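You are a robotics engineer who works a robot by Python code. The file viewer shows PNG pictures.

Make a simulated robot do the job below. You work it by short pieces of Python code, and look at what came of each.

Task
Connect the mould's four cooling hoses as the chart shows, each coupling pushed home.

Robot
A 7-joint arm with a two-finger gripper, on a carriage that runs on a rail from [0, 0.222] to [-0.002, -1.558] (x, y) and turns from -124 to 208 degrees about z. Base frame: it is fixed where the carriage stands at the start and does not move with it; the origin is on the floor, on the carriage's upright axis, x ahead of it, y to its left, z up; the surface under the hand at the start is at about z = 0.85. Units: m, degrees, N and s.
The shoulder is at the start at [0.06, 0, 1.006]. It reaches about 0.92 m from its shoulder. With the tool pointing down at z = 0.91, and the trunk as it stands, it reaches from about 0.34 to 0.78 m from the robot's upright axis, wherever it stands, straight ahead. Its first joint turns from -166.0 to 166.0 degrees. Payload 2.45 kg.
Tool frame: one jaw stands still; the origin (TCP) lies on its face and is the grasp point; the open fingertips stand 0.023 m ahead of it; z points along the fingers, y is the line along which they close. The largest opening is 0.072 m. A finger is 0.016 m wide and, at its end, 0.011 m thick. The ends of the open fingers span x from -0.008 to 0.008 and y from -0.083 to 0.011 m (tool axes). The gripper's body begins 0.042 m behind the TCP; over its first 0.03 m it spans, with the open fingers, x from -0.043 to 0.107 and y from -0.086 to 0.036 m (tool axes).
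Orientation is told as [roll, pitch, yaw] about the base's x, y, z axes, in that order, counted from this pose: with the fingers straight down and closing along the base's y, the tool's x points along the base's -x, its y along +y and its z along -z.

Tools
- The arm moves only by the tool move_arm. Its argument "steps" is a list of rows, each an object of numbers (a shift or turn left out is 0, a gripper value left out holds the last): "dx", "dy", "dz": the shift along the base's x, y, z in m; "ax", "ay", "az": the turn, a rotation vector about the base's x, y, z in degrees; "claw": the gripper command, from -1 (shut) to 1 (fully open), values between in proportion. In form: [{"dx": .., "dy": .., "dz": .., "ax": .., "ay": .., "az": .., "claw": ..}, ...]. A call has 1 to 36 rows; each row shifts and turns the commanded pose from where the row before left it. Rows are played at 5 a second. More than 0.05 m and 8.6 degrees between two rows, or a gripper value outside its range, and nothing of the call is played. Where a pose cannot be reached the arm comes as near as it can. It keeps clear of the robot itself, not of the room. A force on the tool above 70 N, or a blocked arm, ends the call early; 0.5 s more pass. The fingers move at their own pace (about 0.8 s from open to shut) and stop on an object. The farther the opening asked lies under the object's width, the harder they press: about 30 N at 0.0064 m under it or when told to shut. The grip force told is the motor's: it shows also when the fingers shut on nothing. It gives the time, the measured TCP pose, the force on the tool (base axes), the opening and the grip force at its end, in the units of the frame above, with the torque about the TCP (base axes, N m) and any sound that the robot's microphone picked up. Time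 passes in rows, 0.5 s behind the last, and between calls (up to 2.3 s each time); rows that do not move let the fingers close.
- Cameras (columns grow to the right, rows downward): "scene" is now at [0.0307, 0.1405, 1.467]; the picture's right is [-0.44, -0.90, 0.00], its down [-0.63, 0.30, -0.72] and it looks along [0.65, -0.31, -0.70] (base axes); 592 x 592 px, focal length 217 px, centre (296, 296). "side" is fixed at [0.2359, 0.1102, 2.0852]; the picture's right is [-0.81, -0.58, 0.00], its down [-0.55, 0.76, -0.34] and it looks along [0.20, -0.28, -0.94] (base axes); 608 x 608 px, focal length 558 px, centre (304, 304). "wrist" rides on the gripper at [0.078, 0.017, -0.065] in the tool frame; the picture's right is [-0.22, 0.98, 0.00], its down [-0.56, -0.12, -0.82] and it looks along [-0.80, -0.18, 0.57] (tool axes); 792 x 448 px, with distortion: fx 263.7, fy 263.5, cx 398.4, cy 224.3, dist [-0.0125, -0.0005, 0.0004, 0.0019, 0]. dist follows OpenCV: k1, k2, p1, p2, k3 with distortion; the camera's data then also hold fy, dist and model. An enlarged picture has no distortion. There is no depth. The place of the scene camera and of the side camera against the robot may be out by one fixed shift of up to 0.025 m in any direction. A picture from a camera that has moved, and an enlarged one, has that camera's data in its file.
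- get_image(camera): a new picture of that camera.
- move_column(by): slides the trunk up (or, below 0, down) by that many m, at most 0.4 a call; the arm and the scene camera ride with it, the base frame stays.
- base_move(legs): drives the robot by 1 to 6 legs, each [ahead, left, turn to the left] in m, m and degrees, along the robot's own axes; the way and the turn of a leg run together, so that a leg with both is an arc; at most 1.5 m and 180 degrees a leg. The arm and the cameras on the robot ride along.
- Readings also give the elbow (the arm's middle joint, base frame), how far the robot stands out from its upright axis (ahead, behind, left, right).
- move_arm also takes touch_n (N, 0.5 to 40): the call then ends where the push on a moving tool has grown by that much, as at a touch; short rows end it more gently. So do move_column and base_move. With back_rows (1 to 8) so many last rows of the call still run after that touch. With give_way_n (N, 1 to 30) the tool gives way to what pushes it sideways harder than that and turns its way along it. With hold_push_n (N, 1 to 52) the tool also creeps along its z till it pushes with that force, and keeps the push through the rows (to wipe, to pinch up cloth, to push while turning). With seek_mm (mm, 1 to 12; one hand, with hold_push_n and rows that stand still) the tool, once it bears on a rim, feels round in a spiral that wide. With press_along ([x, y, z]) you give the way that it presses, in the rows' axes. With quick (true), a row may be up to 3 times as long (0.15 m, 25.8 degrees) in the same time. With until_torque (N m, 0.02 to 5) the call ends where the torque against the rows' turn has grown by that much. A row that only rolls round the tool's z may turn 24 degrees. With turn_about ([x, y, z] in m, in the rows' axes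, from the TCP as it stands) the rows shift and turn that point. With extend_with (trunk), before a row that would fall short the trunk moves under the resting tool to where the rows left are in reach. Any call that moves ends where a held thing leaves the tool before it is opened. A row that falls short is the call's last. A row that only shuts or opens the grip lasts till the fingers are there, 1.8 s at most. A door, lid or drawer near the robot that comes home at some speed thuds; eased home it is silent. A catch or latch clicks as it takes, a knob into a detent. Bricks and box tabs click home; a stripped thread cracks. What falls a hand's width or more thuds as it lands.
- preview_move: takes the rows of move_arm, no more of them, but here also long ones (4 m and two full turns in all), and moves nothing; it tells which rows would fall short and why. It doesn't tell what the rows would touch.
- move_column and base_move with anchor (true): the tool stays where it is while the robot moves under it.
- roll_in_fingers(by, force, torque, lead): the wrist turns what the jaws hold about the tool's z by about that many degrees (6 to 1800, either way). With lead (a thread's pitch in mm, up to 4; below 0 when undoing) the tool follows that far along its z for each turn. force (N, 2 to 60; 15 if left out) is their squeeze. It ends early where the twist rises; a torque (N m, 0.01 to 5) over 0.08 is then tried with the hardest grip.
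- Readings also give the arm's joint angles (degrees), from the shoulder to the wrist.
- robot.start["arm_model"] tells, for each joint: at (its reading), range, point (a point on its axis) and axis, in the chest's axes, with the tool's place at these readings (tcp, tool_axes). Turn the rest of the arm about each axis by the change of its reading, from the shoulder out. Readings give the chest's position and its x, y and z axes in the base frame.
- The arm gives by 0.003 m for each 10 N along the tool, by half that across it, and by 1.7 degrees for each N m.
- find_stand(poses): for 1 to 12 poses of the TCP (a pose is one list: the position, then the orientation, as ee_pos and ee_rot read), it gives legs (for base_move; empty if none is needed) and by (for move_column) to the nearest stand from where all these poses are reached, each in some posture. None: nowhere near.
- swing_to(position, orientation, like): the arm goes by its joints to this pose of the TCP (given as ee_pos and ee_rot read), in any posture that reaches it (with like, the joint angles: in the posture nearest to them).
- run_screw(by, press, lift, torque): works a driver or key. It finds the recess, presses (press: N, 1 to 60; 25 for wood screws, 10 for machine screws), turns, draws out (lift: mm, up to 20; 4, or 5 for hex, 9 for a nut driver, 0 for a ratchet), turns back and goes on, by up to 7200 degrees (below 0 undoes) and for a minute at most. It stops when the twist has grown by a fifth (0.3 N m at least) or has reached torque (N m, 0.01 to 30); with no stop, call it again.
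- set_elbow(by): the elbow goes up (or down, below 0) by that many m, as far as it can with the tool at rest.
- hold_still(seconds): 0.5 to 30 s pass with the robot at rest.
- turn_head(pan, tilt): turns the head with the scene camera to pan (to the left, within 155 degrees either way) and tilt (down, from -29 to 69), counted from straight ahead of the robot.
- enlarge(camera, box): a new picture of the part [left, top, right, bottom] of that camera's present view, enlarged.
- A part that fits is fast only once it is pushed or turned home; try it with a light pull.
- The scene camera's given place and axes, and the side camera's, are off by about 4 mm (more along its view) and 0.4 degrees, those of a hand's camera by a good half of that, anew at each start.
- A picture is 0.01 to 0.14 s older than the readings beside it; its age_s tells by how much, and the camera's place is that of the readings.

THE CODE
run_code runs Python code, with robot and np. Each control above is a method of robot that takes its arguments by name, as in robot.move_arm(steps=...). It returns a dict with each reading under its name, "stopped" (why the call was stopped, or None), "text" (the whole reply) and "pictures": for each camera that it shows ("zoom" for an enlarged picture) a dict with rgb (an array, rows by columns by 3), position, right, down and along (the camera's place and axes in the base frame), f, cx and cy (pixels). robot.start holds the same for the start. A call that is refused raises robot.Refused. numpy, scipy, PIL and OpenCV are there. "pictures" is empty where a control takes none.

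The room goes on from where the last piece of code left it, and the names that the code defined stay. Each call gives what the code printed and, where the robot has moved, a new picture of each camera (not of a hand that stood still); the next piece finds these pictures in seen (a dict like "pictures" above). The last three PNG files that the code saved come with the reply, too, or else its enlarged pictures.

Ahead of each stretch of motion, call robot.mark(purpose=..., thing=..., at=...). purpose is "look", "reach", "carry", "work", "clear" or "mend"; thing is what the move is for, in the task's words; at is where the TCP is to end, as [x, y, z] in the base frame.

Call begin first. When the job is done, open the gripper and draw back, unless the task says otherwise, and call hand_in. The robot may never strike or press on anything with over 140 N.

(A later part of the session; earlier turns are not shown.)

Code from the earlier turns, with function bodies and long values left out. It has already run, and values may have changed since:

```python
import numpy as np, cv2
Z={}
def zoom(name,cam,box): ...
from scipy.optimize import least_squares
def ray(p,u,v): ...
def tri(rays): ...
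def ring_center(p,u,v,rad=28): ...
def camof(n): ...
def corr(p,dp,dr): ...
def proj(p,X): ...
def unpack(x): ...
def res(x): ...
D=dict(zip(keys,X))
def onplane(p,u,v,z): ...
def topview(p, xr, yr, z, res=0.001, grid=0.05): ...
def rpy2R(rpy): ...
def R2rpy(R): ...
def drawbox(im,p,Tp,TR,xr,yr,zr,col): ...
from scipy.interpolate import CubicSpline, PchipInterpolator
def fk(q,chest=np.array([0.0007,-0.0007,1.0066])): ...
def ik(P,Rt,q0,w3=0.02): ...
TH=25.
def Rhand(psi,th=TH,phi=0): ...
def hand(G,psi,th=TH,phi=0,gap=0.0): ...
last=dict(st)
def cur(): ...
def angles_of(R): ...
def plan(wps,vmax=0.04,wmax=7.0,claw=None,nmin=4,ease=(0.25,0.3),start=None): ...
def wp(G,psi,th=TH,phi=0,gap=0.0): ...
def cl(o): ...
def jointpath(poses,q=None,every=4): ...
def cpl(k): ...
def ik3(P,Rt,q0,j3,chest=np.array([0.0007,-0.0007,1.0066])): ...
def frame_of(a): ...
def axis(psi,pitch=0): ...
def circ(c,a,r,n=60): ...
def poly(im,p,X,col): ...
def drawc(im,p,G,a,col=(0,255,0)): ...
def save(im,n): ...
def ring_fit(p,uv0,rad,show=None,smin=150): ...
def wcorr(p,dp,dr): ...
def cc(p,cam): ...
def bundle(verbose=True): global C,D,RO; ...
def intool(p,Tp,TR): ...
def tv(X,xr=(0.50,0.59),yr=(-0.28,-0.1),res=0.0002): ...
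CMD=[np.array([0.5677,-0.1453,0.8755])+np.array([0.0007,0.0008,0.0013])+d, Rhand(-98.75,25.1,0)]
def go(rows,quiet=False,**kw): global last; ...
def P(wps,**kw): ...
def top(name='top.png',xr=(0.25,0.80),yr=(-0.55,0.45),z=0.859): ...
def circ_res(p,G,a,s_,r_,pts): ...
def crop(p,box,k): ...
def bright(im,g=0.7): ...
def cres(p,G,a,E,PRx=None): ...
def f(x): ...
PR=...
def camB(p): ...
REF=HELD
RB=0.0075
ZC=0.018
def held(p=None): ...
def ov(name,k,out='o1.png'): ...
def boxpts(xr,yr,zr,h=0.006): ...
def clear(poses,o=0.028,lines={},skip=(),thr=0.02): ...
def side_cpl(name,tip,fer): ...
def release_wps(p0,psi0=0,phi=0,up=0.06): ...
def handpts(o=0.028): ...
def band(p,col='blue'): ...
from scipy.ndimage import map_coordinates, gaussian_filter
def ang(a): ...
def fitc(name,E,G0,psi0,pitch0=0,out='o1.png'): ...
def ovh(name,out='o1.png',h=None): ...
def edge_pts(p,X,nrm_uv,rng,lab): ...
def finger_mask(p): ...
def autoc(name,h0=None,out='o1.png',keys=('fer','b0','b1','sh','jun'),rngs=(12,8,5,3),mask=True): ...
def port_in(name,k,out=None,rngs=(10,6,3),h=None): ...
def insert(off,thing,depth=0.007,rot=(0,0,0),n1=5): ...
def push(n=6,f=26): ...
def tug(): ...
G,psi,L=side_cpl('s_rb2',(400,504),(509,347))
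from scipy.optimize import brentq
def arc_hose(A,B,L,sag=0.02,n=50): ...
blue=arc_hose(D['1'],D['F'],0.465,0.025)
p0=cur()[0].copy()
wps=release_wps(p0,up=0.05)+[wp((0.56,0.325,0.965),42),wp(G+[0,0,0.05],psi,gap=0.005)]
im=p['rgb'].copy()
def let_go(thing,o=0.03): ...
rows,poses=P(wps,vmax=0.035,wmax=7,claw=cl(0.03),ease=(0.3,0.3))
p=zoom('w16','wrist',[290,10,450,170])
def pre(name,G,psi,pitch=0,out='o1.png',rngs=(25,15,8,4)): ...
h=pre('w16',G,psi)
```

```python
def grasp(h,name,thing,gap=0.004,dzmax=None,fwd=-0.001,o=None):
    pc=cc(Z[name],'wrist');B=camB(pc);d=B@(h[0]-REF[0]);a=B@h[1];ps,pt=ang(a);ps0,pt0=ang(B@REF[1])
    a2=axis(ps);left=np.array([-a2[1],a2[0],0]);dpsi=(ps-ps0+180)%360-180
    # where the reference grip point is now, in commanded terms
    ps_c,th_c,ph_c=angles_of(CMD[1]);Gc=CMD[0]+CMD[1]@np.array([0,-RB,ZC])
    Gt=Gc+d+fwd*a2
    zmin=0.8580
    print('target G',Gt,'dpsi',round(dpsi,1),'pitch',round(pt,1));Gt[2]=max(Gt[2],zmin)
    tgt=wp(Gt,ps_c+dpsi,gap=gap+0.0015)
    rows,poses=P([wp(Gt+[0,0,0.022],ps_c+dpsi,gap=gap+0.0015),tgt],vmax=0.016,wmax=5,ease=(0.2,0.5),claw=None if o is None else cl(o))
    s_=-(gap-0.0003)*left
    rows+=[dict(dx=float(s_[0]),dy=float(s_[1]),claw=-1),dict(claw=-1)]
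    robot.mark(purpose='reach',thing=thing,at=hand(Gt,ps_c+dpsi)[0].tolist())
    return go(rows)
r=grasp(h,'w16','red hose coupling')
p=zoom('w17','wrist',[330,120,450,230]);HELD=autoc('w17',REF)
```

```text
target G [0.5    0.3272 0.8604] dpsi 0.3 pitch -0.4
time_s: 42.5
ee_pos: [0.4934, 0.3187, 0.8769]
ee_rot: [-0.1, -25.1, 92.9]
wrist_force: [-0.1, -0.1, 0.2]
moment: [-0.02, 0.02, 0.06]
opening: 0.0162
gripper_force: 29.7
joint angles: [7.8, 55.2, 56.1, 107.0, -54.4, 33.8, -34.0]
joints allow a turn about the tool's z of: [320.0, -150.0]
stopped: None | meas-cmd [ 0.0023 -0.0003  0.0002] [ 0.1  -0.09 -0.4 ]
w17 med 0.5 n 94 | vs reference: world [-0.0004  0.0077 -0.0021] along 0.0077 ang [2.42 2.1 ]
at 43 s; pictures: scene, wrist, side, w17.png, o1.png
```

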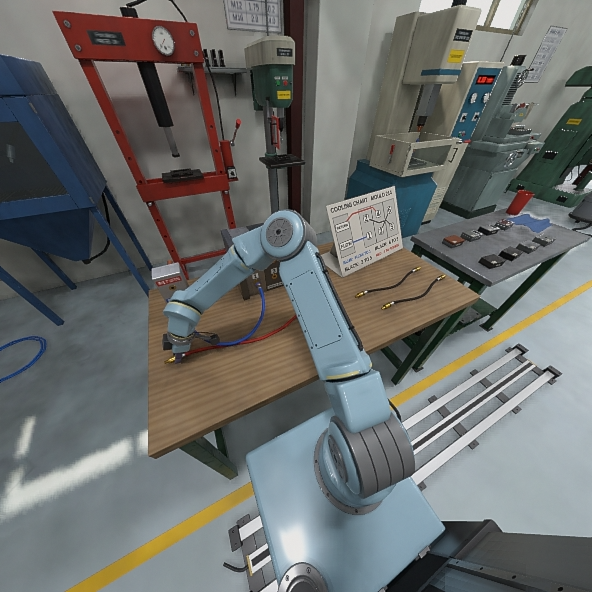

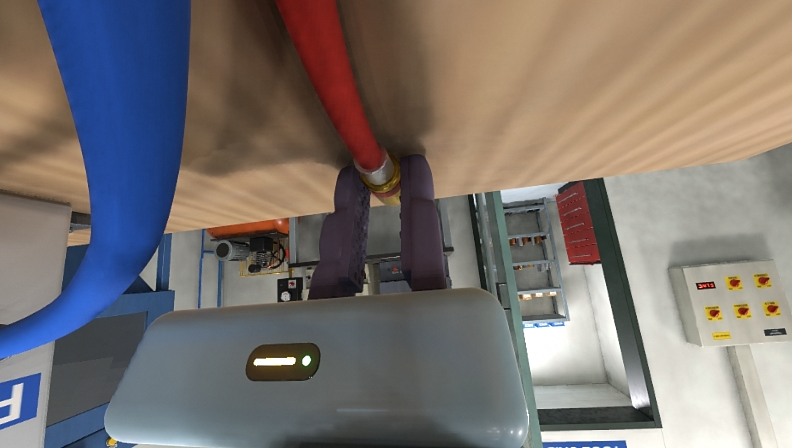

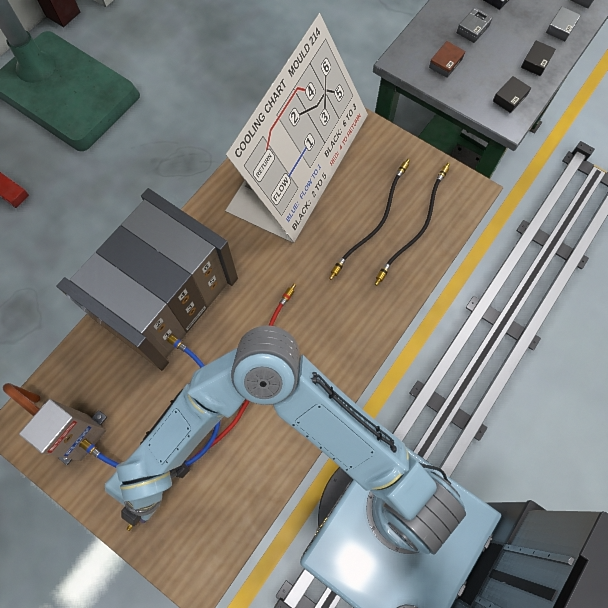

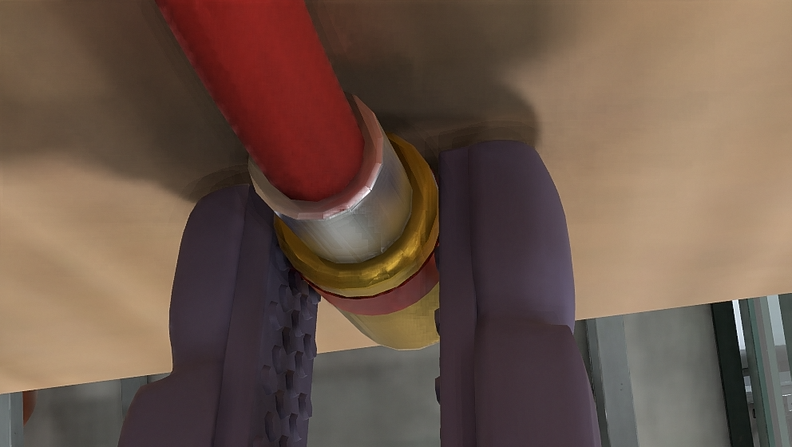

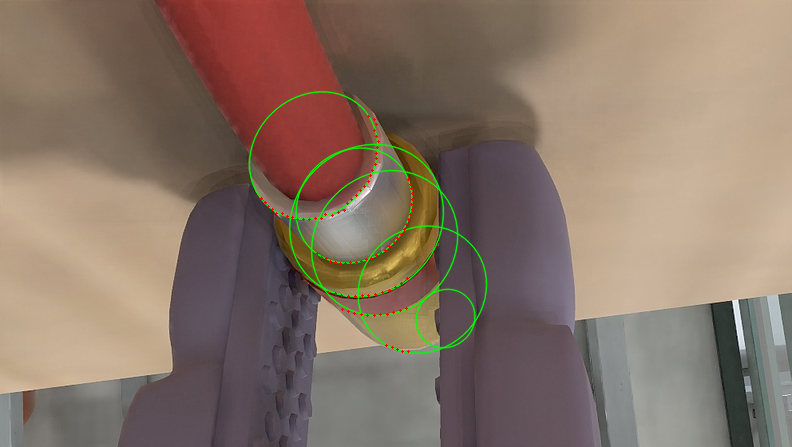

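```python
def autoc(name,h0=None,out='o1.png',keys=('fer','b0','b1','sh','jun'),rngs=(12,8,5,3),mask=True,zfix=None):
    pc=cc(Z[name],'wrist');B=camB(pc);h0=h0 or HELD
    G0=pc['position']+B@h0[0];x=np.r_[G0,np.array(ang(B@h0[1]))/1000]
    lab=cv2.cvtColor(bright(pc['rgb']),cv2.COLOR_RGB2LAB).astype(float);lab=gaussian_filter(lab,(1,1,0))*[0.6,1,1]
    fm=finger_mask(pc) if mask else np.zeros(lab.shape[:2],np.uint8)
    Gr=pc['position']+B@REF[0];ar=B@REF[1];ty=cur()[1][:,1]
    def prior(y):
        if mask: return np.r_[((y[:3]-Gr)@ty-(0.0166-last['opening'])/2)/0.00005,(axis(*(y[3:]*1000))-ar)@ty/0.002]
        if zfix is not None: return np.r_[(y[2]-zfix)/0.0001]
        return np.zeros(0)
    for rng in rngs:
        Gx,a=x[:3],axis(*(x[3:]*1000));E={}
        for k in keys:
            s_,r_=PR[k];X=circ(Gx+a*s_,a,r_,72)[:-1];n=(X-Gx-a*s_)/r_;v=pc['position']-X;v/=np.linalg.norm(v,axis=1)[:,None]
            fc=(n*v).sum(1);vis=fc>(-0.08 if k=='fer' else 0.06)
            uv=proj(pc,X);tg=np.roll(uv,-1,0)-np.roll(uv,1,0);tg/=np.linalg.norm(tg,axis=1)[:,None];nu=np.c_[tg[:,1],-tg[:,0]]
            ui=np.clip(uv.round().astype(int),0,[fm.shape[1]-1,fm.shape[0]-1])
            if k not in('fer','jun'): vis&=fm[ui[:,1],ui[:,0]]==0
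            if vis.sum()<3: continue
            pts,g=edge_pts(pc,X[vis],nu[vis],rng,lab);E[k]=pts[g>0.7]
        E={k:v for k,v in E.items() if len(v)}
        def ff(y):
            r=cres(pc,y[:3],axis(*(y[3:]*1000)),E);return np.r_[np.sign(r)*np.sqrt(np.log1p(r*r)),prior(y)]
        s=least_squares(ff,x,x_scale=0.001);x=s.x
    Gf,af=x[:3],axis(*(x[3:]*1000));im=bright(pc['rgb']);drawc(im,pc,Gf,af)
    for v in E.values():
        for q in v: cv2.circle(im,tuple(q.round().astype(int)),1,(255,0,0),-1)
    save(im,out);h=(B.T@(Gf-pc['position']),B.T@af);d=B@(h[0]-REF[0])
    print(name,'med',np.median(np.abs(s.fun)).round(2),'n',len(s.fun),'G',Gf,'| vs reference: world',d,'along',(d@ar).round(4),'ang',(np.array(ang(af))-ang(ar)).round(2))
    return h
HELD=autoc('w17',(REF[0]+0.004*REF[1],REF[1]),rngs=(10,6,4,3))
tgt=wp((0.604,0.2885,0.984),-0.3)
rows,poses=P([wp((0.48,0.326,0.882),84),wp((0.47,0.318,0.955),48),wp((0.535,0.30,0.985),12),tgt],vmax=0.032,wmax=6.5,ease=(0.2,0.3))
print(len(rows));jointpath(poses);blue=arc_hose(D['1'],D['F'],0.465,0.045);clear(poses,0.017,{'blue':(blue,0.005)})
```

```text
w17 med 0.44 n 99 G [0.4997 0.3281 0.8606] | vs reference: world [-0.0004  0.0043 -0.0013] along 0.0043 ang [-0.07  0.49]
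19
0 [0.488 0.319 0.88 ] [  7.  54.  55. 108. -53.  32. -33.] 0.0
4 [0.464 0.319 0.929] [  0.  38.  46. 115. -45.  21.  -7.] 0.0
8 [0.46  0.317 0.974] [-14.  26.  30. 117. -38.  20.  17.] 0.0
12 [0.499 0.31  0.998] [-28.  25.  13. 109. -38.  29.  35.] 0.0
16 [0.58  0.298 1.001] [-30.  33.   5.  94. -39.  40.  42.] 0.0
18 [0.596 0.296 1.   ] [-30.  34.   4.  91. -38.  42.  42.] 0.0
{('body', 'blue'): (0.011, 0), ('cam', 'blue'): (0.0028, 0), ('ffix', 'table'): (0.0045, 0), ('fmov', 'table'): (0.0045, 0)}
at 43 s; pictures: o1.png
```

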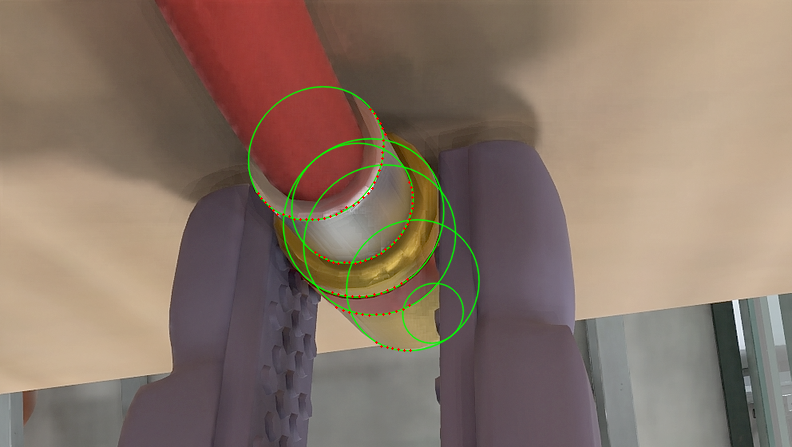

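```python
robot.mark(purpose='carry',thing='red hose coupling to RETURN',at=hand((0.651,0.2795,0.991),0)[0].tolist())
r=go(rows)
p=zoom('w18','wrist',[310,120,470,250]);HELD=autoc('w18',HELD,rngs=(8,5,3))
off,an=port_in('w18','R','o2.png',rngs=(16,8,3))
top()
```

```text
time_s: 46.8
ee_pos: [0.5983, 0.2967, 0.9996]
ee_rot: [-0.5, -25.1, -0.3]
wrist_force: [0.1, -0.2, -1.2]
moment: [-0.04, -0.06, 0.05]
opening: 0.0162
gripper_force: 29.9
joint angles: [-23.9, 35.3, 13.7, 90.4, -48.0, 45.7, 47.4]
joints allow a turn about the tool's z of: [220.0, -230.0]
stopped: None | meas-cmd [ 0.0019  0.0006 -0.0007] [-0.45 -0.1  -0.21]
w18 med 0.44 n 98 G [0.6092 0.2898 0.9842] | vs reference: world [ 0.0043  0.0002 -0.0014] along 0.0043 ang [0.04 0.35]
R n 34 med 0.02 seen-model [0.     0.0024 0.0011] port-tip [ 0.0296 -0.0077  0.0076] heading,pitch [-0.23  0.46]
at 47 s; pictures: scene, wrist, side, o1.png, o2.png, top.png
```

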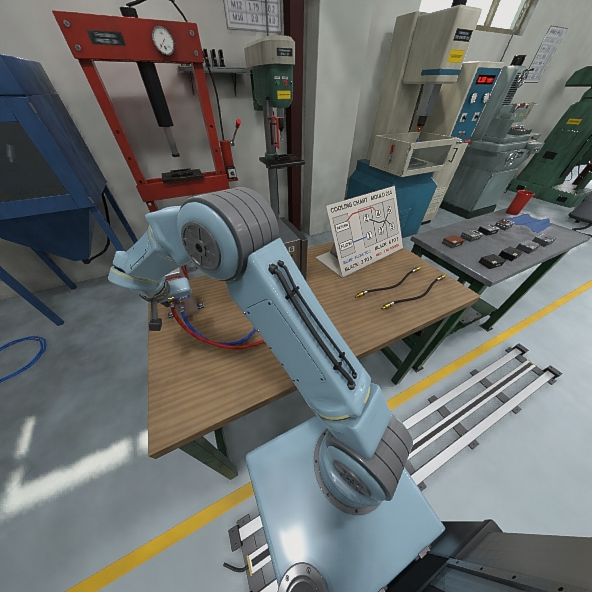

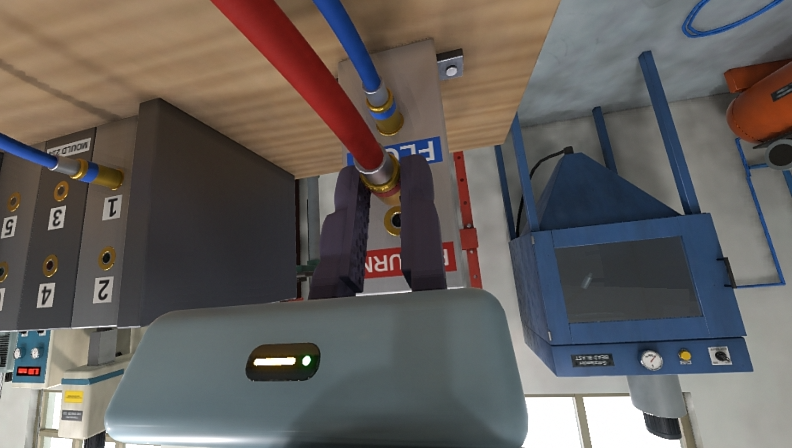

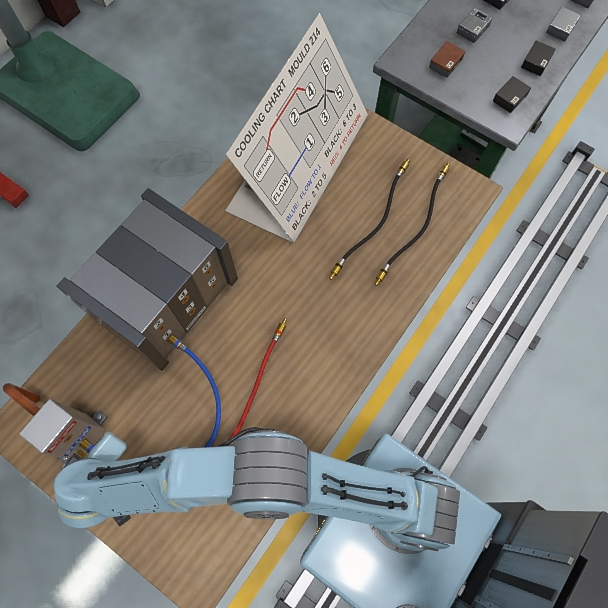

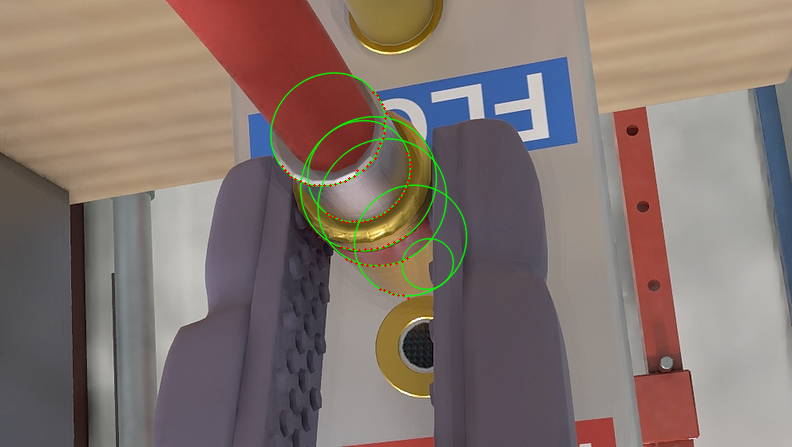

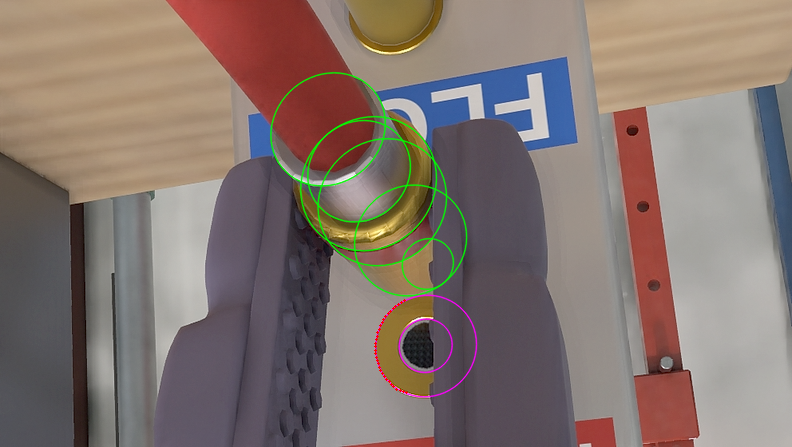

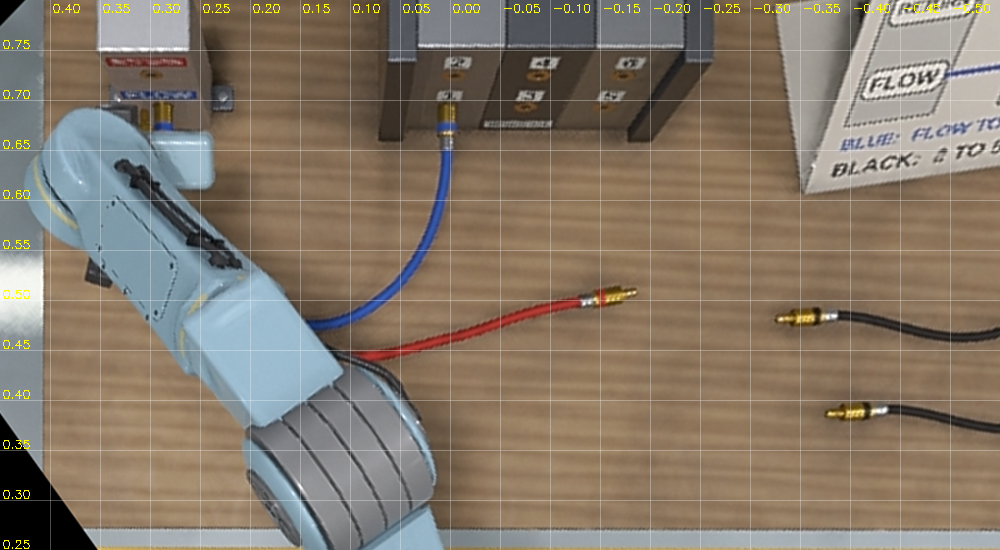

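```python
def tug(f=5):
    m1=cur()[0];F=last['wrist_force'];back=(-F[0]+f)/2600.
    r=go([dict(dx=-back/3)]*3);print('moved',cur()[0]-m1)
    CMD[0]=cur()[0]-np.array(last['wrist_force'])/2600.;CMD[1]=cur()[1];return r
dep,r=insert(off+[0,-0.0008,-0.0006],'push red coupling home in RETURN',depth=0.009)
if dep>0.0045:
    r=push()
    if 'snap' in r['text']: r=tug()
p=zoom('w19','wrist',[330,120,450,230])
```

```text
time_s: 49.2
ee_pos: [0.6275, 0.2883, 1.0071]
ee_rot: [-0.5, -24.6, -0.5]
wrist_force: [-3.7, 0.2, -0.5]
moment: [0.03, 0.04, 0.0]
opening: 0.0162
gripper_force: 29.7
joint angles: [-21.4, 37.6, 14.6, 84.5, -46.6, 49.3, 41.1]
joints allow a turn about the tool's z of: [220.0, -220.0]
stopped in row 9: the force on the tool changed by as much as was asked; the commanded pose now lies on the row's line, as far along as the tool got
stopped: stopped in row 9: the force on the tool changed by as much as was asked; the commanded pose now lies on the row's line, as far along as the tool got | meas-cmd [0. 0. 0.] [0. 0. 0.]
depth now -0.00040251816193837
at 49 s; pictures: scene, wrist, side, w19.png
```

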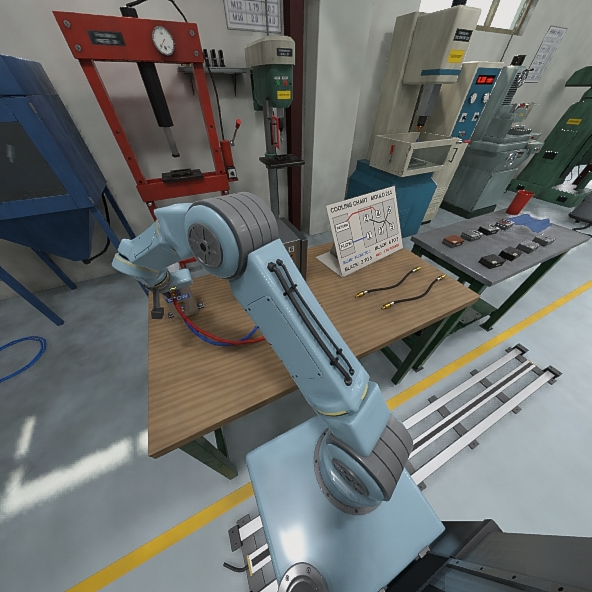

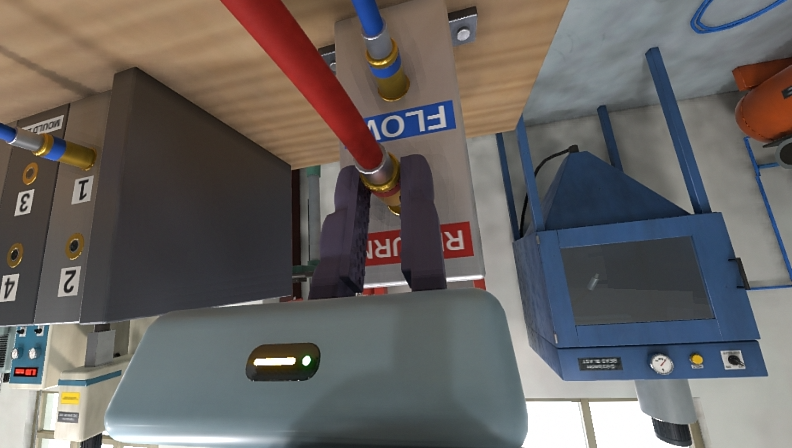

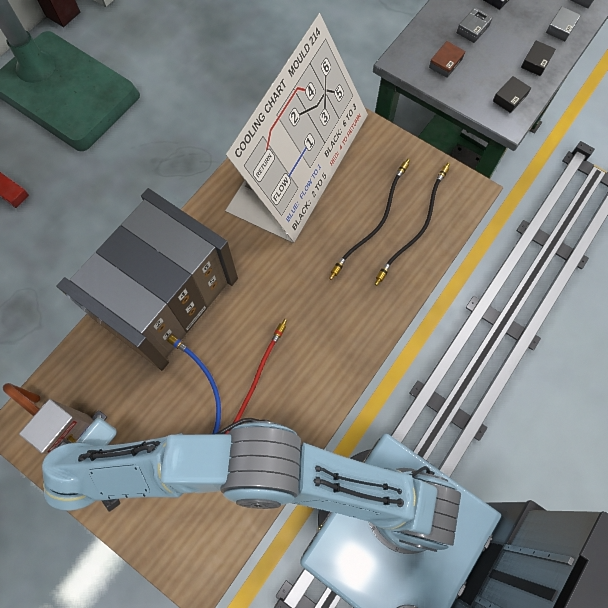

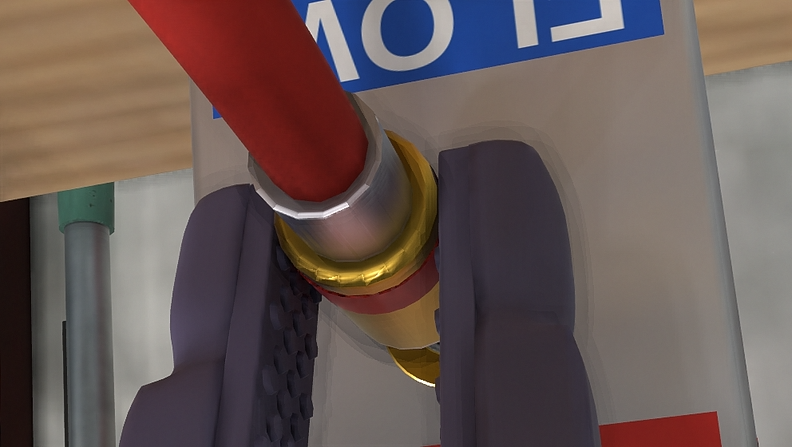

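```python
HELD=autoc('w19',HELD,rngs=(6,4,3))
off,an=port_in('w19','R','o2.png',rngs=(22,10,4))
p=zoom('w20','wrist',[330,40,450,130]);
pc=cc(p,'wrist');im=bright(p['rgb']);poly(im,pc,circ(D['F'],[1,0,0],RO),(255,0,255));drawc(im,pc,D['F']-[0.017,0,0],[1,0,0]);save(im,'o3.png')
```

```text
w19 med 0.47 n 98 G [0.6367 0.2779 0.9932] | vs reference: world [ 0.0042  0.0001 -0.0014] along 0.0042 ang [0.07 0.5 ]
R n 7 med 0.08 seen-model [ 0.     -0.      0.0025] port-tip [0.0021 0.0019 0.0001] heading,pitch [-0.53  0.13]
at 49 s; pictures: o2.png, w20.png, o3.png
```

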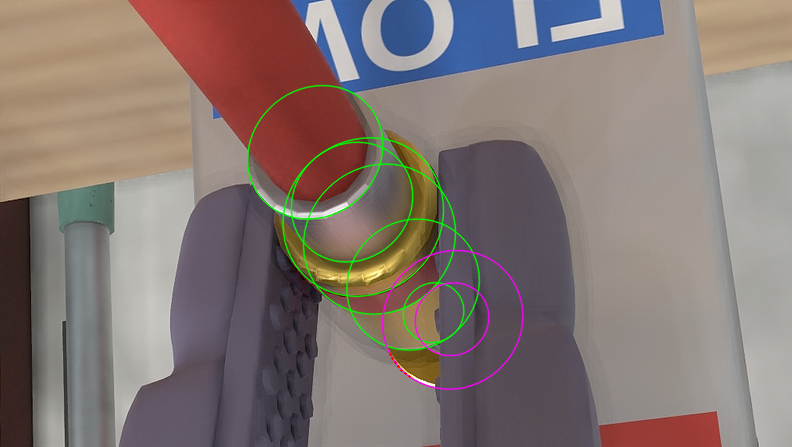

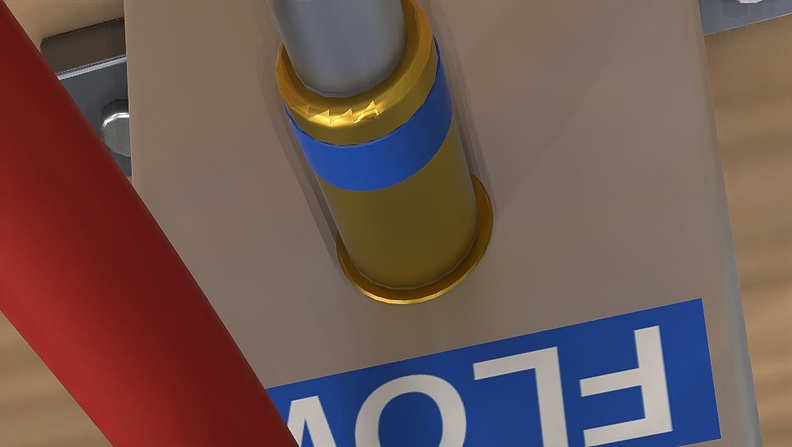

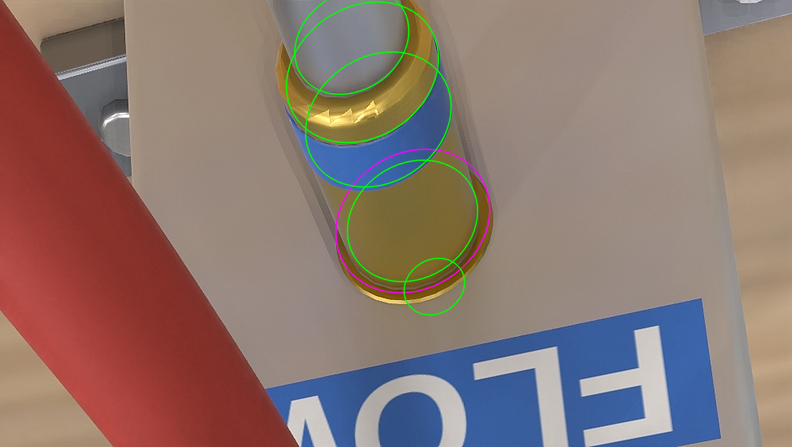

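```python
m1=cur()[0]
r=go([dict(dx=-0.002,dy=0.0009),dict(dy=0.0008),dict(dx=0.003),dict(dx=0.004),dict(dx=0.004)],touch_n=11);print('advance',cur()[0]-m1)
if cur()[0][0]-m1[0]>0.004:
    r=push()
    if 'snap' in r['text']: r=tug()
p=zoom('w19','wrist',[330,120,450,230])
```

```text
time_s: 50.6
ee_pos: [0.6346, 0.29, 1.0077]
ee_rot: [-0.2, -25.1, -0.6]
wrist_force: [-3.1, -0.2, -2.6]
moment: [0.02, 0.04, 0.0]
opening: 0.0162
gripper_force: 30.4
joint angles: [-21.5, 38.4, 14.4, 82.9, -46.6, 49.4, 40.6]
joints allow a turn about the tool's z of: [220.0, -220.0]
stopped: None | meas-cmd [-0.0019 -0.      0.0006] [ 0.27 -0.5   0.03]
advance [0.0071 0.0017 0.0006]
time_s: 52.1
ee_pos: [0.645, 0.289, 1.0085]
ee_rot: [-0.1, -24.3, -0.9]
wrist_force: [-15.2, -2.7, -0.7]
mean force: [-14.18, -1.2, -0.17]
moment: [-0.1, 0.28, -0.18]
opening: 0.0162
gripper_force: 29.3
joint angles: [-20.9, 40.0, 14.8, 79.9, -45.9, 51.5, 38.2]
joints allow a turn about the tool's z of: [220.0, -220.0]
heard: snap
stopped: None | meas-cmd [0. 0. 0.] [0. 0. 0.]
advance [ 0.0104 -0.001   0.0008]
time_s: 52.8
ee_pos: [0.6448, 0.2887, 1.0081]
ee_rot: [-0.1, -24.9, -0.4]
wrist_force: [4.3, 1.7, -0.4]
moment: [0.03, 0.0, 0.14]
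opening: 0.0162
gripper_force: 29.9
joint angles: [-21.0, 39.4, 14.6, 81.0, -46.2, 50.1, 38.9]
joints allow a turn about the tool's z of: [220.0, -220.0]
stopped: None | meas-cmd [ 0.0076 -0.0003 -0.0004] [-0.01 -0.6   0.5 ]
moved [-0.0002 -0.0003 -0.0004]
at 53 s; pictures: scene, wrist, side, w19.png
```

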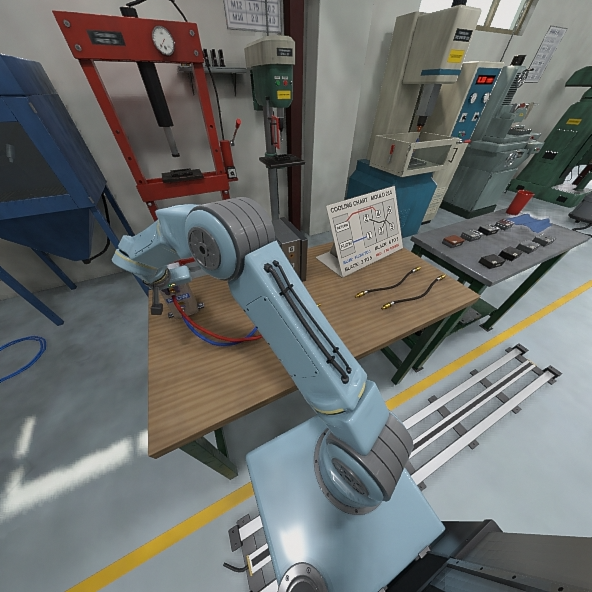

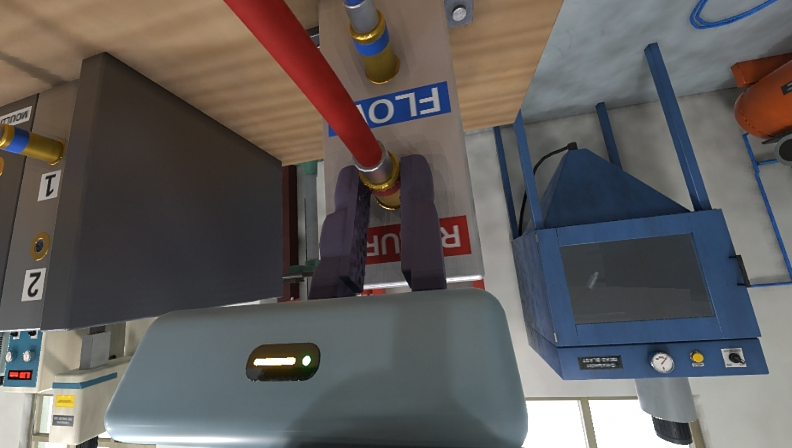

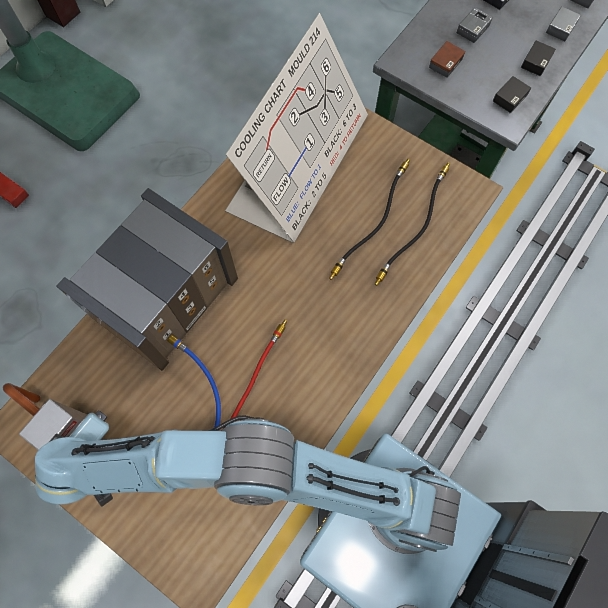

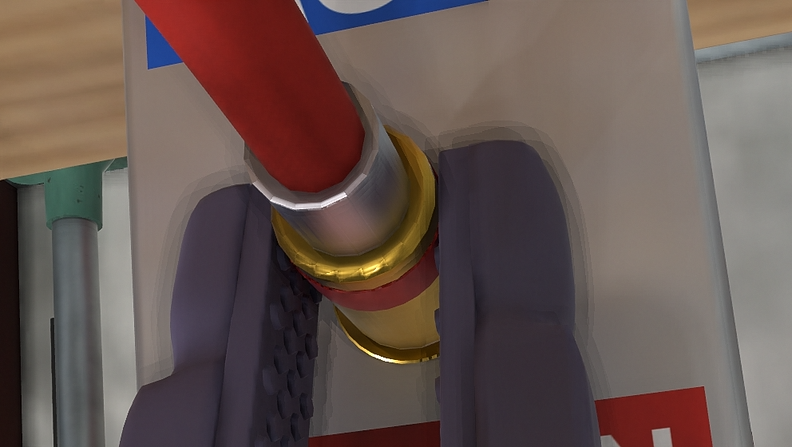

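```python
red=arc_hose(D['4'],D['R'],0.53,0.06)
red_c=np.linspace(D['4'],D['4']-[0.03,0,0],8)
L_={'red':(red,0.0065),'redc':(red_c,0.009),'blue':(blue,0.0065)}
for phi in(35,45,50,55,60):
    ps=[hand(D['3']-[0.017+0.003+s_,0,0],0,TH,phi) for s_ in(0,0.02,0.045)]
    print(phi,end=' ');clear(ps,0.028,L_,thr=0.025)
    q,e=ik(*ps[0],np.array([10,40,0,100,-30,40,0.]));print('   ',q.round(0),e)
p=zoom('s10','side',[225,280,327,382])
```

```text
35 {('body', 'epr'): (0.0237, 0), ('body', 'red'): (-0.0014, 0), ('body', 'redc'): (-0.0031, 0), ('box', 'mould'): (0.0116, 0), ('box', 'red'): (0.0132, 0), ('box', 'redc'): (0.0113, 0), ('cam', 'red'): (-0.0006, 0), ('ffix', 'mould'): (0.0104, 0), ('ffix', 'red'): (0.0125, 1), ('ffix', 'redc'): (0.0124, 0), ('fmov', 'mould'): (0.0104, 0), ('flange', 'red'): (0.0152, 0), ('flange', 'redc'): (0.0242, 0), ('wrist', 'epr'): (0.0198, 0)}
    [ 46.  48.  43.  99.  12.  30. -34.] 1.7378153055968614e-06
45 {('body', 'epr'): (0.0232, 0), ('body', 'red'): (0.0074, 1), ('body', 'redc'): (0.0083, 0), ('box', 'mould'): (0.0116, 0), ('box', 'redc'): (0.0241, 0), ('cam', 'red'): (0.007, 0), ('ffix', 'mould'): (0.0104, 0), ('ffix', 'red'): (0.0206, 2), ('ffix', 'redc'): (0.021, 0), ('fmov', 'mould'): (0.0104, 0), ('flange', 'red'): (0.0248, 0), ('wrist', 'epr'): (0.0141, 0)}
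    [ 50.  53.  48.  98.  16.  35. -41.] 3.5719765867837823e-06
50 {('body', 'epr'): (0.0236, 0), ('body', 'red'): (0.0122, 1), ('body', 'redc'): (0.0143, 0), ('box', 'mould'): (0.0116, 0), ('box', 'epr'): (0.0239, 0), ('cam', 'red'): (0.0115, 0), ('ffix', 'mould'): (0.0104, 0), ('ffix', 'red'): (0.0241, 2), ('fmov', 'mould'): (0.0104, 0), ('wrist', 'epr'): (0.014, 0)}
    [ 52.  56.  50.  97.  19.  37. -43.] 3.5849958357979883e-06
55 {('body', 'epr'): (0.0243, 0), ('body', 'red'): (0.0167, 0), ('body', 'redc'): (0.0203, 0), ('box', 'mould'): (0.0116, 0), ('box', 'epr'): (0.0197, 0), ('cam', 'red'): (0.0151, 0), ('ffix', 'mould'): (0.0104, 0), ('fmov', 'mould'): (0.0104, 0), ('wrist', 'epr'): (0.014, 0)}
    [ 54.  58.  51.  96.  20.  39. -46.] 4.347684404697746e-06
60 {('body', 'table'): (0.0248, 0), ('body', 'red'): (0.0216, 0), ('box', 'mould'): (0.0116, 0), ('box', 'epr'): (0.0165, 0), ('cam', 'red'): (0.0191, 0), ('ffix', 'mould'): (0.0104, 0), ('fmov', 'mould'): (0.0104, 0), ('wrist', 'epr'): (0.0143, 0)}
    [ 55.  61.  53.  96.  22.  42. -48.] 5.152494002125737e-06
at 53 s; pictures: s10.png
```

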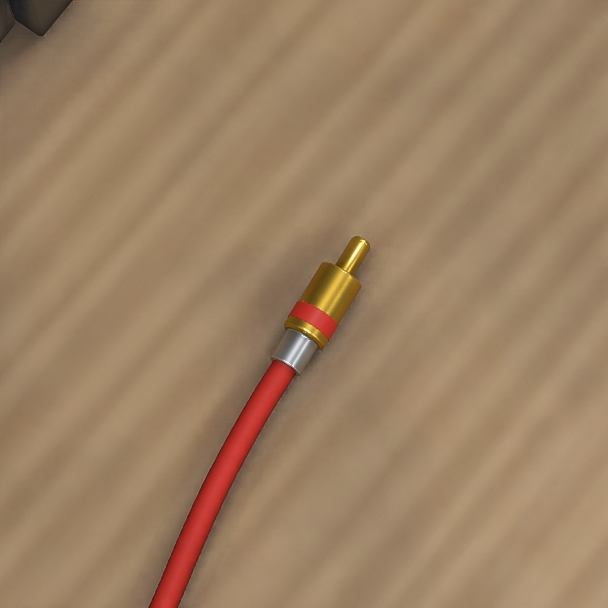

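```python
G,psi,L=side_cpl('s10',(362,238),(284,368));print(G,psi,L);G[2]=0.859
p0=cur()[0].copy()
wps=release_wps(p0,up=0.05)+[wp((0.55,0.14,1.035),-25),wp((0.505,-0.07,0.97),-68),wp(G+[0,0,0.05],psi,gap=0.005)]
rows,poses=plan(wps,vmax=0.045,wmax=7.5,claw=cl(0.03),ease=(0.3,0.3),start=(p0,CMD[1]))
redn=CubicSpline([0,.04,.13,.25,.36,.47,.58],[D['R'],D['R']-[.043,0,0],(.54,.265,.965),(.47,.19,.89),(.455,.09,.86),(.475,-.02,.857),(.497,-.125,.859)])(np.linspace(0,.58,70))
print(len(rows));jointpath(poses);clear(poses,0.03,{'blue':(blue,0.005),'red':(redn,0.005)})
clear([hand(G,psi,gap=0.005)],0.03,{'blue':(blue,0.005)})
```

```text
[ 0.5014 -0.1494  0.86  ] -83.62580788443528 0.059236370437824135
17
0 [0.642 0.291 1.014] [-21.  39.  15.  81. -46.  51.  38.] 0.0
4 [0.574 0.225 1.053] [-22.  25.  10.  97. -44.  50.  49.] 0.0
8 [0.526 0.073 1.039] [-18.  17.  -1. 114. -45.  47.  68.] 0.0
12 [ 0.509 -0.067  0.983] [-10.  22. -11. 119. -45.  42.  86.] 0.0
16 [ 0.513 -0.14   0.925] [ -3.  31. -14. 116. -43.  36.  94.] 0.0
{('ffix', 'man'): (0.0129, 0), ('ffix', 'red'): (0.0061, 0), ('fmov', 'man'): (0.013, 0), ('fmov', 'red'): (0.0142, 0)}
{('ffix', 'table'): (0.0001, 0), ('fmov', 'table'): (0.0001, 0)}
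at 53 s; pictures: none, as the robot has not moved
```

```python
let_go('red coupling in RETURN')
CMD[1]=Rhand(-0.4,25,0)
rows,poses=P(wps,vmax=0.045,wmax=7.5,claw=cl(0.03),ease=(0.3,0.3))
robot.mark(purpose='reach',thing='other red hose coupling',at=hand(G,psi)[0].tolist())
r=go(rows)
p=zoom('w21','wrist',[290,10,450,170])
def pre(name,G,psi,pitch=0,out='o1.png',rngs=(25,15,8,4),zfix=0.8605):
    pc=cc(Z[name],'wrist');B=camB(pc)
    return autoc(name,(B.T@(G-pc['position']),B.T@axis(psi,pitch)),out,rngs=rngs,mask=False,zfix=zfix)
h=pre('w21',G,psi,zfix=None)
```

```text
time_s: 53.5
ee_pos: [0.6433, 0.2899, 1.0066]
ee_rot: [0.0, -25.0, -0.3]
wrist_force: [0.6, 1.0, 0.6]
moment: [-0.02, 0.03, 0.02]
opening: 0.0305
gripper_force: 0.0
joint angles: [-21.0, 39.5, 14.6, 81.1, -46.2, 49.8, 39.0]
joints allow a turn about the tool's z of: [220.0, -220.0]
stopped: None | meas-cmd [-0.0015  0.0012 -0.0015] [ 0.09 -0.1   0.14]
time_s: 57.5
ee_pos: [0.5123, -0.1398, 0.9232]
ee_rot: [-0.1, -25.1, -83.6]
wrist_force: [0.7, 0.3, -0.2]
moment: [0.05, 0.0, -0.01]
opening: 0.0305
gripper_force: 0.0
joint angles: [-3.2, 31.1, -14.6, 116.3, -43.1, 36.1, 94.3]
joints allow a turn about the tool's z of: [230.0, -280.0]
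stopped: None | meas-cmd [-0.0007  0.0007 -0.0021] [-0.11  0.08 -0.02]
w21 med 0.68 n 38 G [ 0.501  -0.1533  0.8541] | vs reference: world [-0.0042 -0.0065 -0.0548] along 0.0059 ang [ 1.67 -5.73]
at 57 s; pictures: scene, wrist, side, w21.png, o1.png
```

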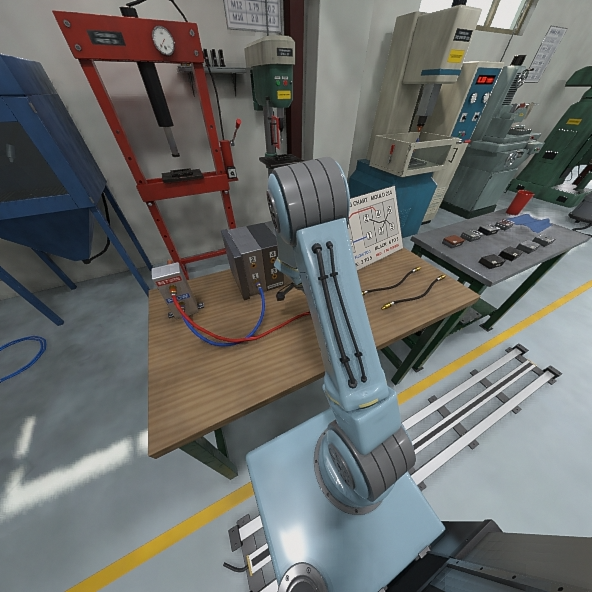

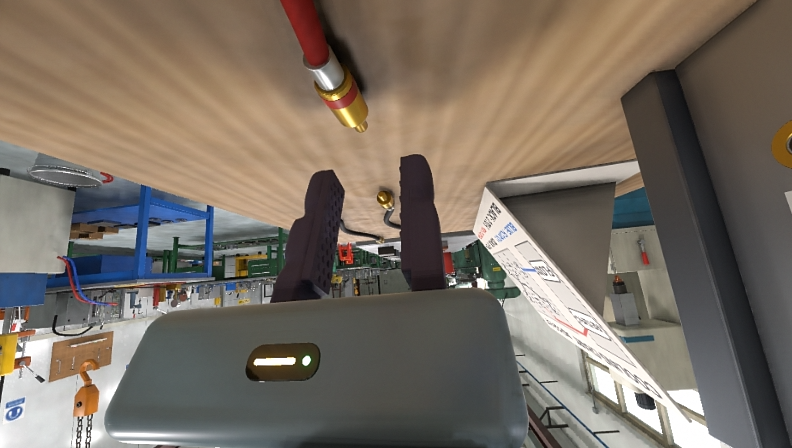

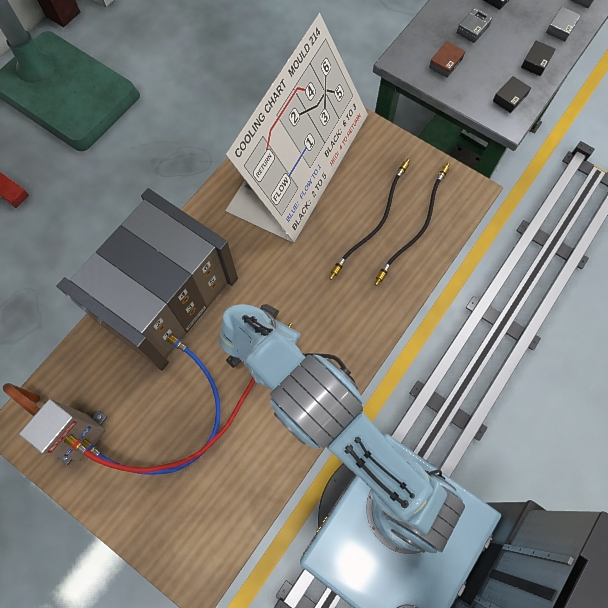

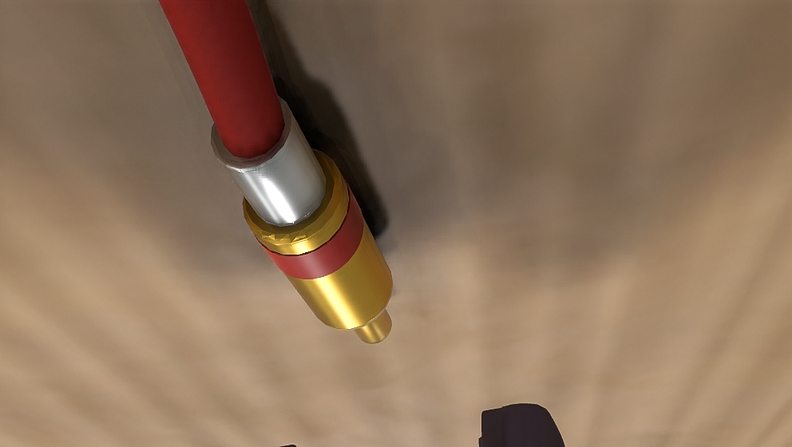

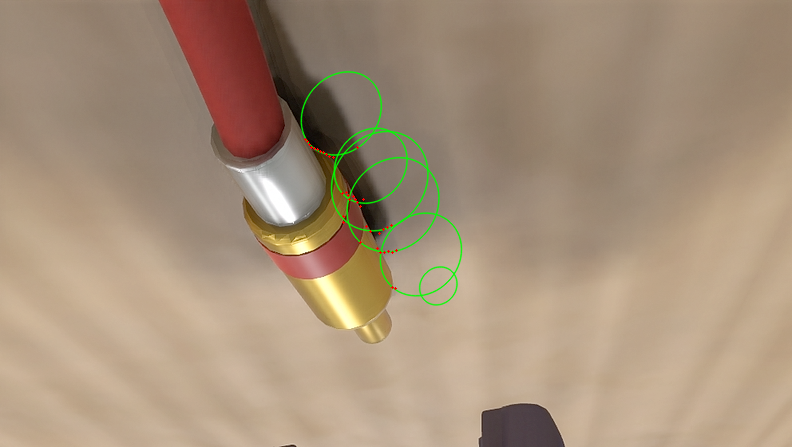

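```python
def init_from(name,tip,fer,z=0.8595):
    pc=cc(Z[name],'wrist');t=onplane(pc,*tip,z);f_=onplane(pc,*fer,z);a=t-f_;L=np.linalg.norm(a);a/=L
    print('len',round(L,4),'(0.0557 if level)');return (t-0.031*a+f_+0.0248*a)/2,ang(a)[0]
p=zoom('w22','wrist',[290,10,450,170])
G,psi=init_from('w21',(374,325),(252,133));print(G,psi)
h=pre('w21',G,psi,rngs=(10,6,4),zfix=None,out='o1.png')
h=pre('w22',G,psi,rngs=(15,10,6,4),zfix=None,out='o2.png')
```

```text
len 0.0558 (0.0557 if level)
[ 0.4869 -0.1517  0.8595] -83.82818765984915
w21 med 0.46 n 162 G [ 0.4876 -0.148   0.8617] | vs reference: world [-0.0177 -0.0012 -0.0473] along -0.0008 ang [-1.12 -0.87]
w22 med 0.45 n 162 G [ 0.4876 -0.1478  0.8618] | vs reference: world [-0.0176 -0.001  -0.0471] along -0.001 ang [-1.15 -0.95]
at 57 s; pictures: w22.png, o1.png, o2.png
```

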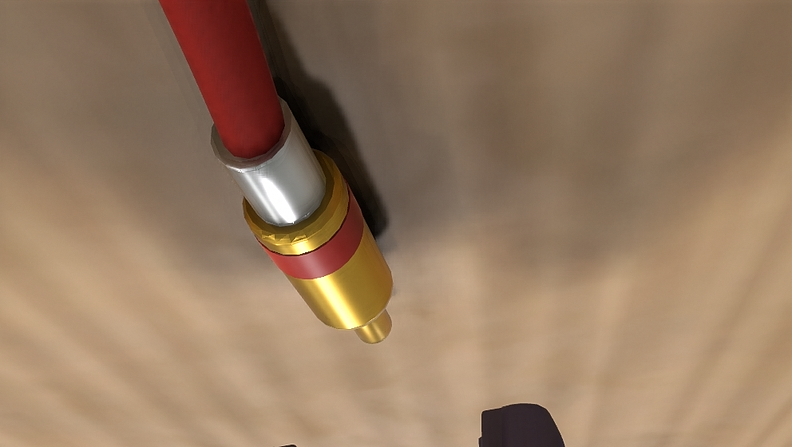

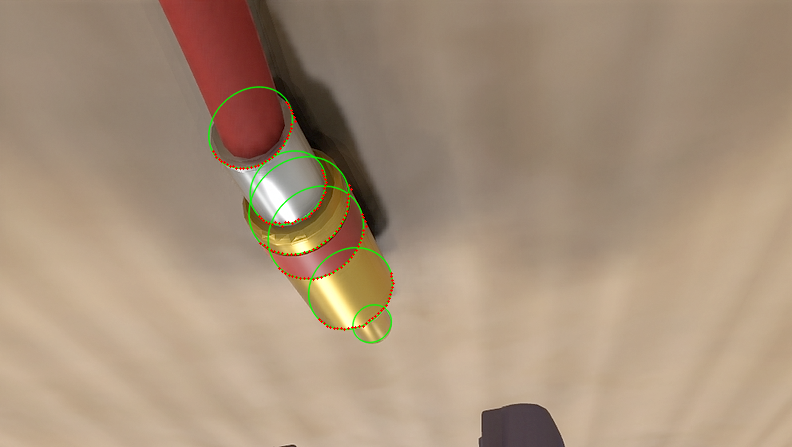

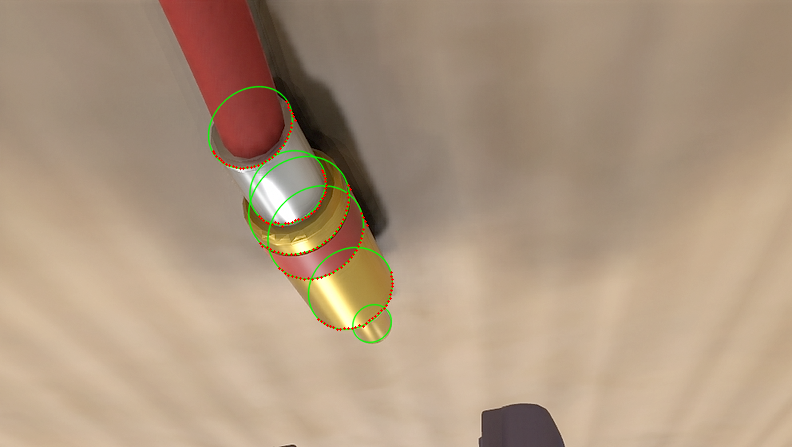

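```python
def grasp(h,name,thing,gap=0.004,fwd=0.002,dz=-0.0013,o=None,shift=None):
    pc=cc(Z[name],'wrist');B=camB(pc);d=B@(h[0]-REF[0]);a=B@h[1];ps,pt=ang(a);ps0,pt0=ang(B@REF[1])
    a2=axis(ps);left=np.array([-a2[1],a2[0],0]);dpsi=(ps-ps0+180)%360-180
    ps_c,th_c,ph_c=angles_of(CMD[1]);Gc=CMD[0]+CMD[1]@np.array([0,-RB,ZC])
    Gt=Gc+d+fwd*a2+[0,0,dz]
    print('target G',Gt,'dpsi',round(dpsi,1),'pitch',round(pt,1));Gt[2]=max(Gt[2],0.858)
    tgt=wp(Gt,ps_c+dpsi,gap=gap+0.0015)
    rows,poses=P([wp(Gt+[0,0,0.022],ps_c+dpsi,gap=gap+0.0015),tgt],vmax=0.016,wmax=5,ease=(0.2,0.5),claw=None if o is None else cl(o))
    s_=-(gap if shift is None else shift)*left
    rows+=[dict(dx=float(s_[0]),dy=float(s_[1]),claw=-1),dict(claw=-1)]
    robot.mark(purpose='reach',thing=thing,at=hand(Gt,ps_c+dpsi)[0].tolist())
    return go(rows)
r=grasp(h,'w22','other red hose coupling',gap=0.002,o=0.035,shift=0.004)
p=zoom('w23','wrist',[330,120,450,230]);HELD=autoc('w23',(REF[0]+0.001*REF[1],REF[1]),rngs=(14,8,5,3))
```

```text
target G [ 0.489  -0.1519  0.8606] dpsi -1.2 pitch -0.9
time_s: 59.0
ee_pos: [0.4948, -0.1416, 0.8766]
ee_rot: [0.0, -25.3, -84.9]
wrist_force: [0.0, 1.0, -0.7]
moment: [-0.02, -0.01, 0.01]
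opening: 0.017
gripper_force: 25.0
joint angles: [-5.8, 36.2, -18.7, 120.6, -43.8, 26.3, 103.6]
joints allow a turn about the tool's z of: [210.0, -290.0]
stopped: None | meas-cmd [-0.0005  0.0021 -0.0003] [-0.3  -0.03 -0.12]
w23 med 0.46 n 103 G [ 0.4868 -0.1498  0.8618] | vs reference: world [-0.0001 -0.0009  0.0007] along 0.0009 ang [-0.04  0.27]
at 59 s; pictures: scene, wrist, side, w23.png, o1.png
```

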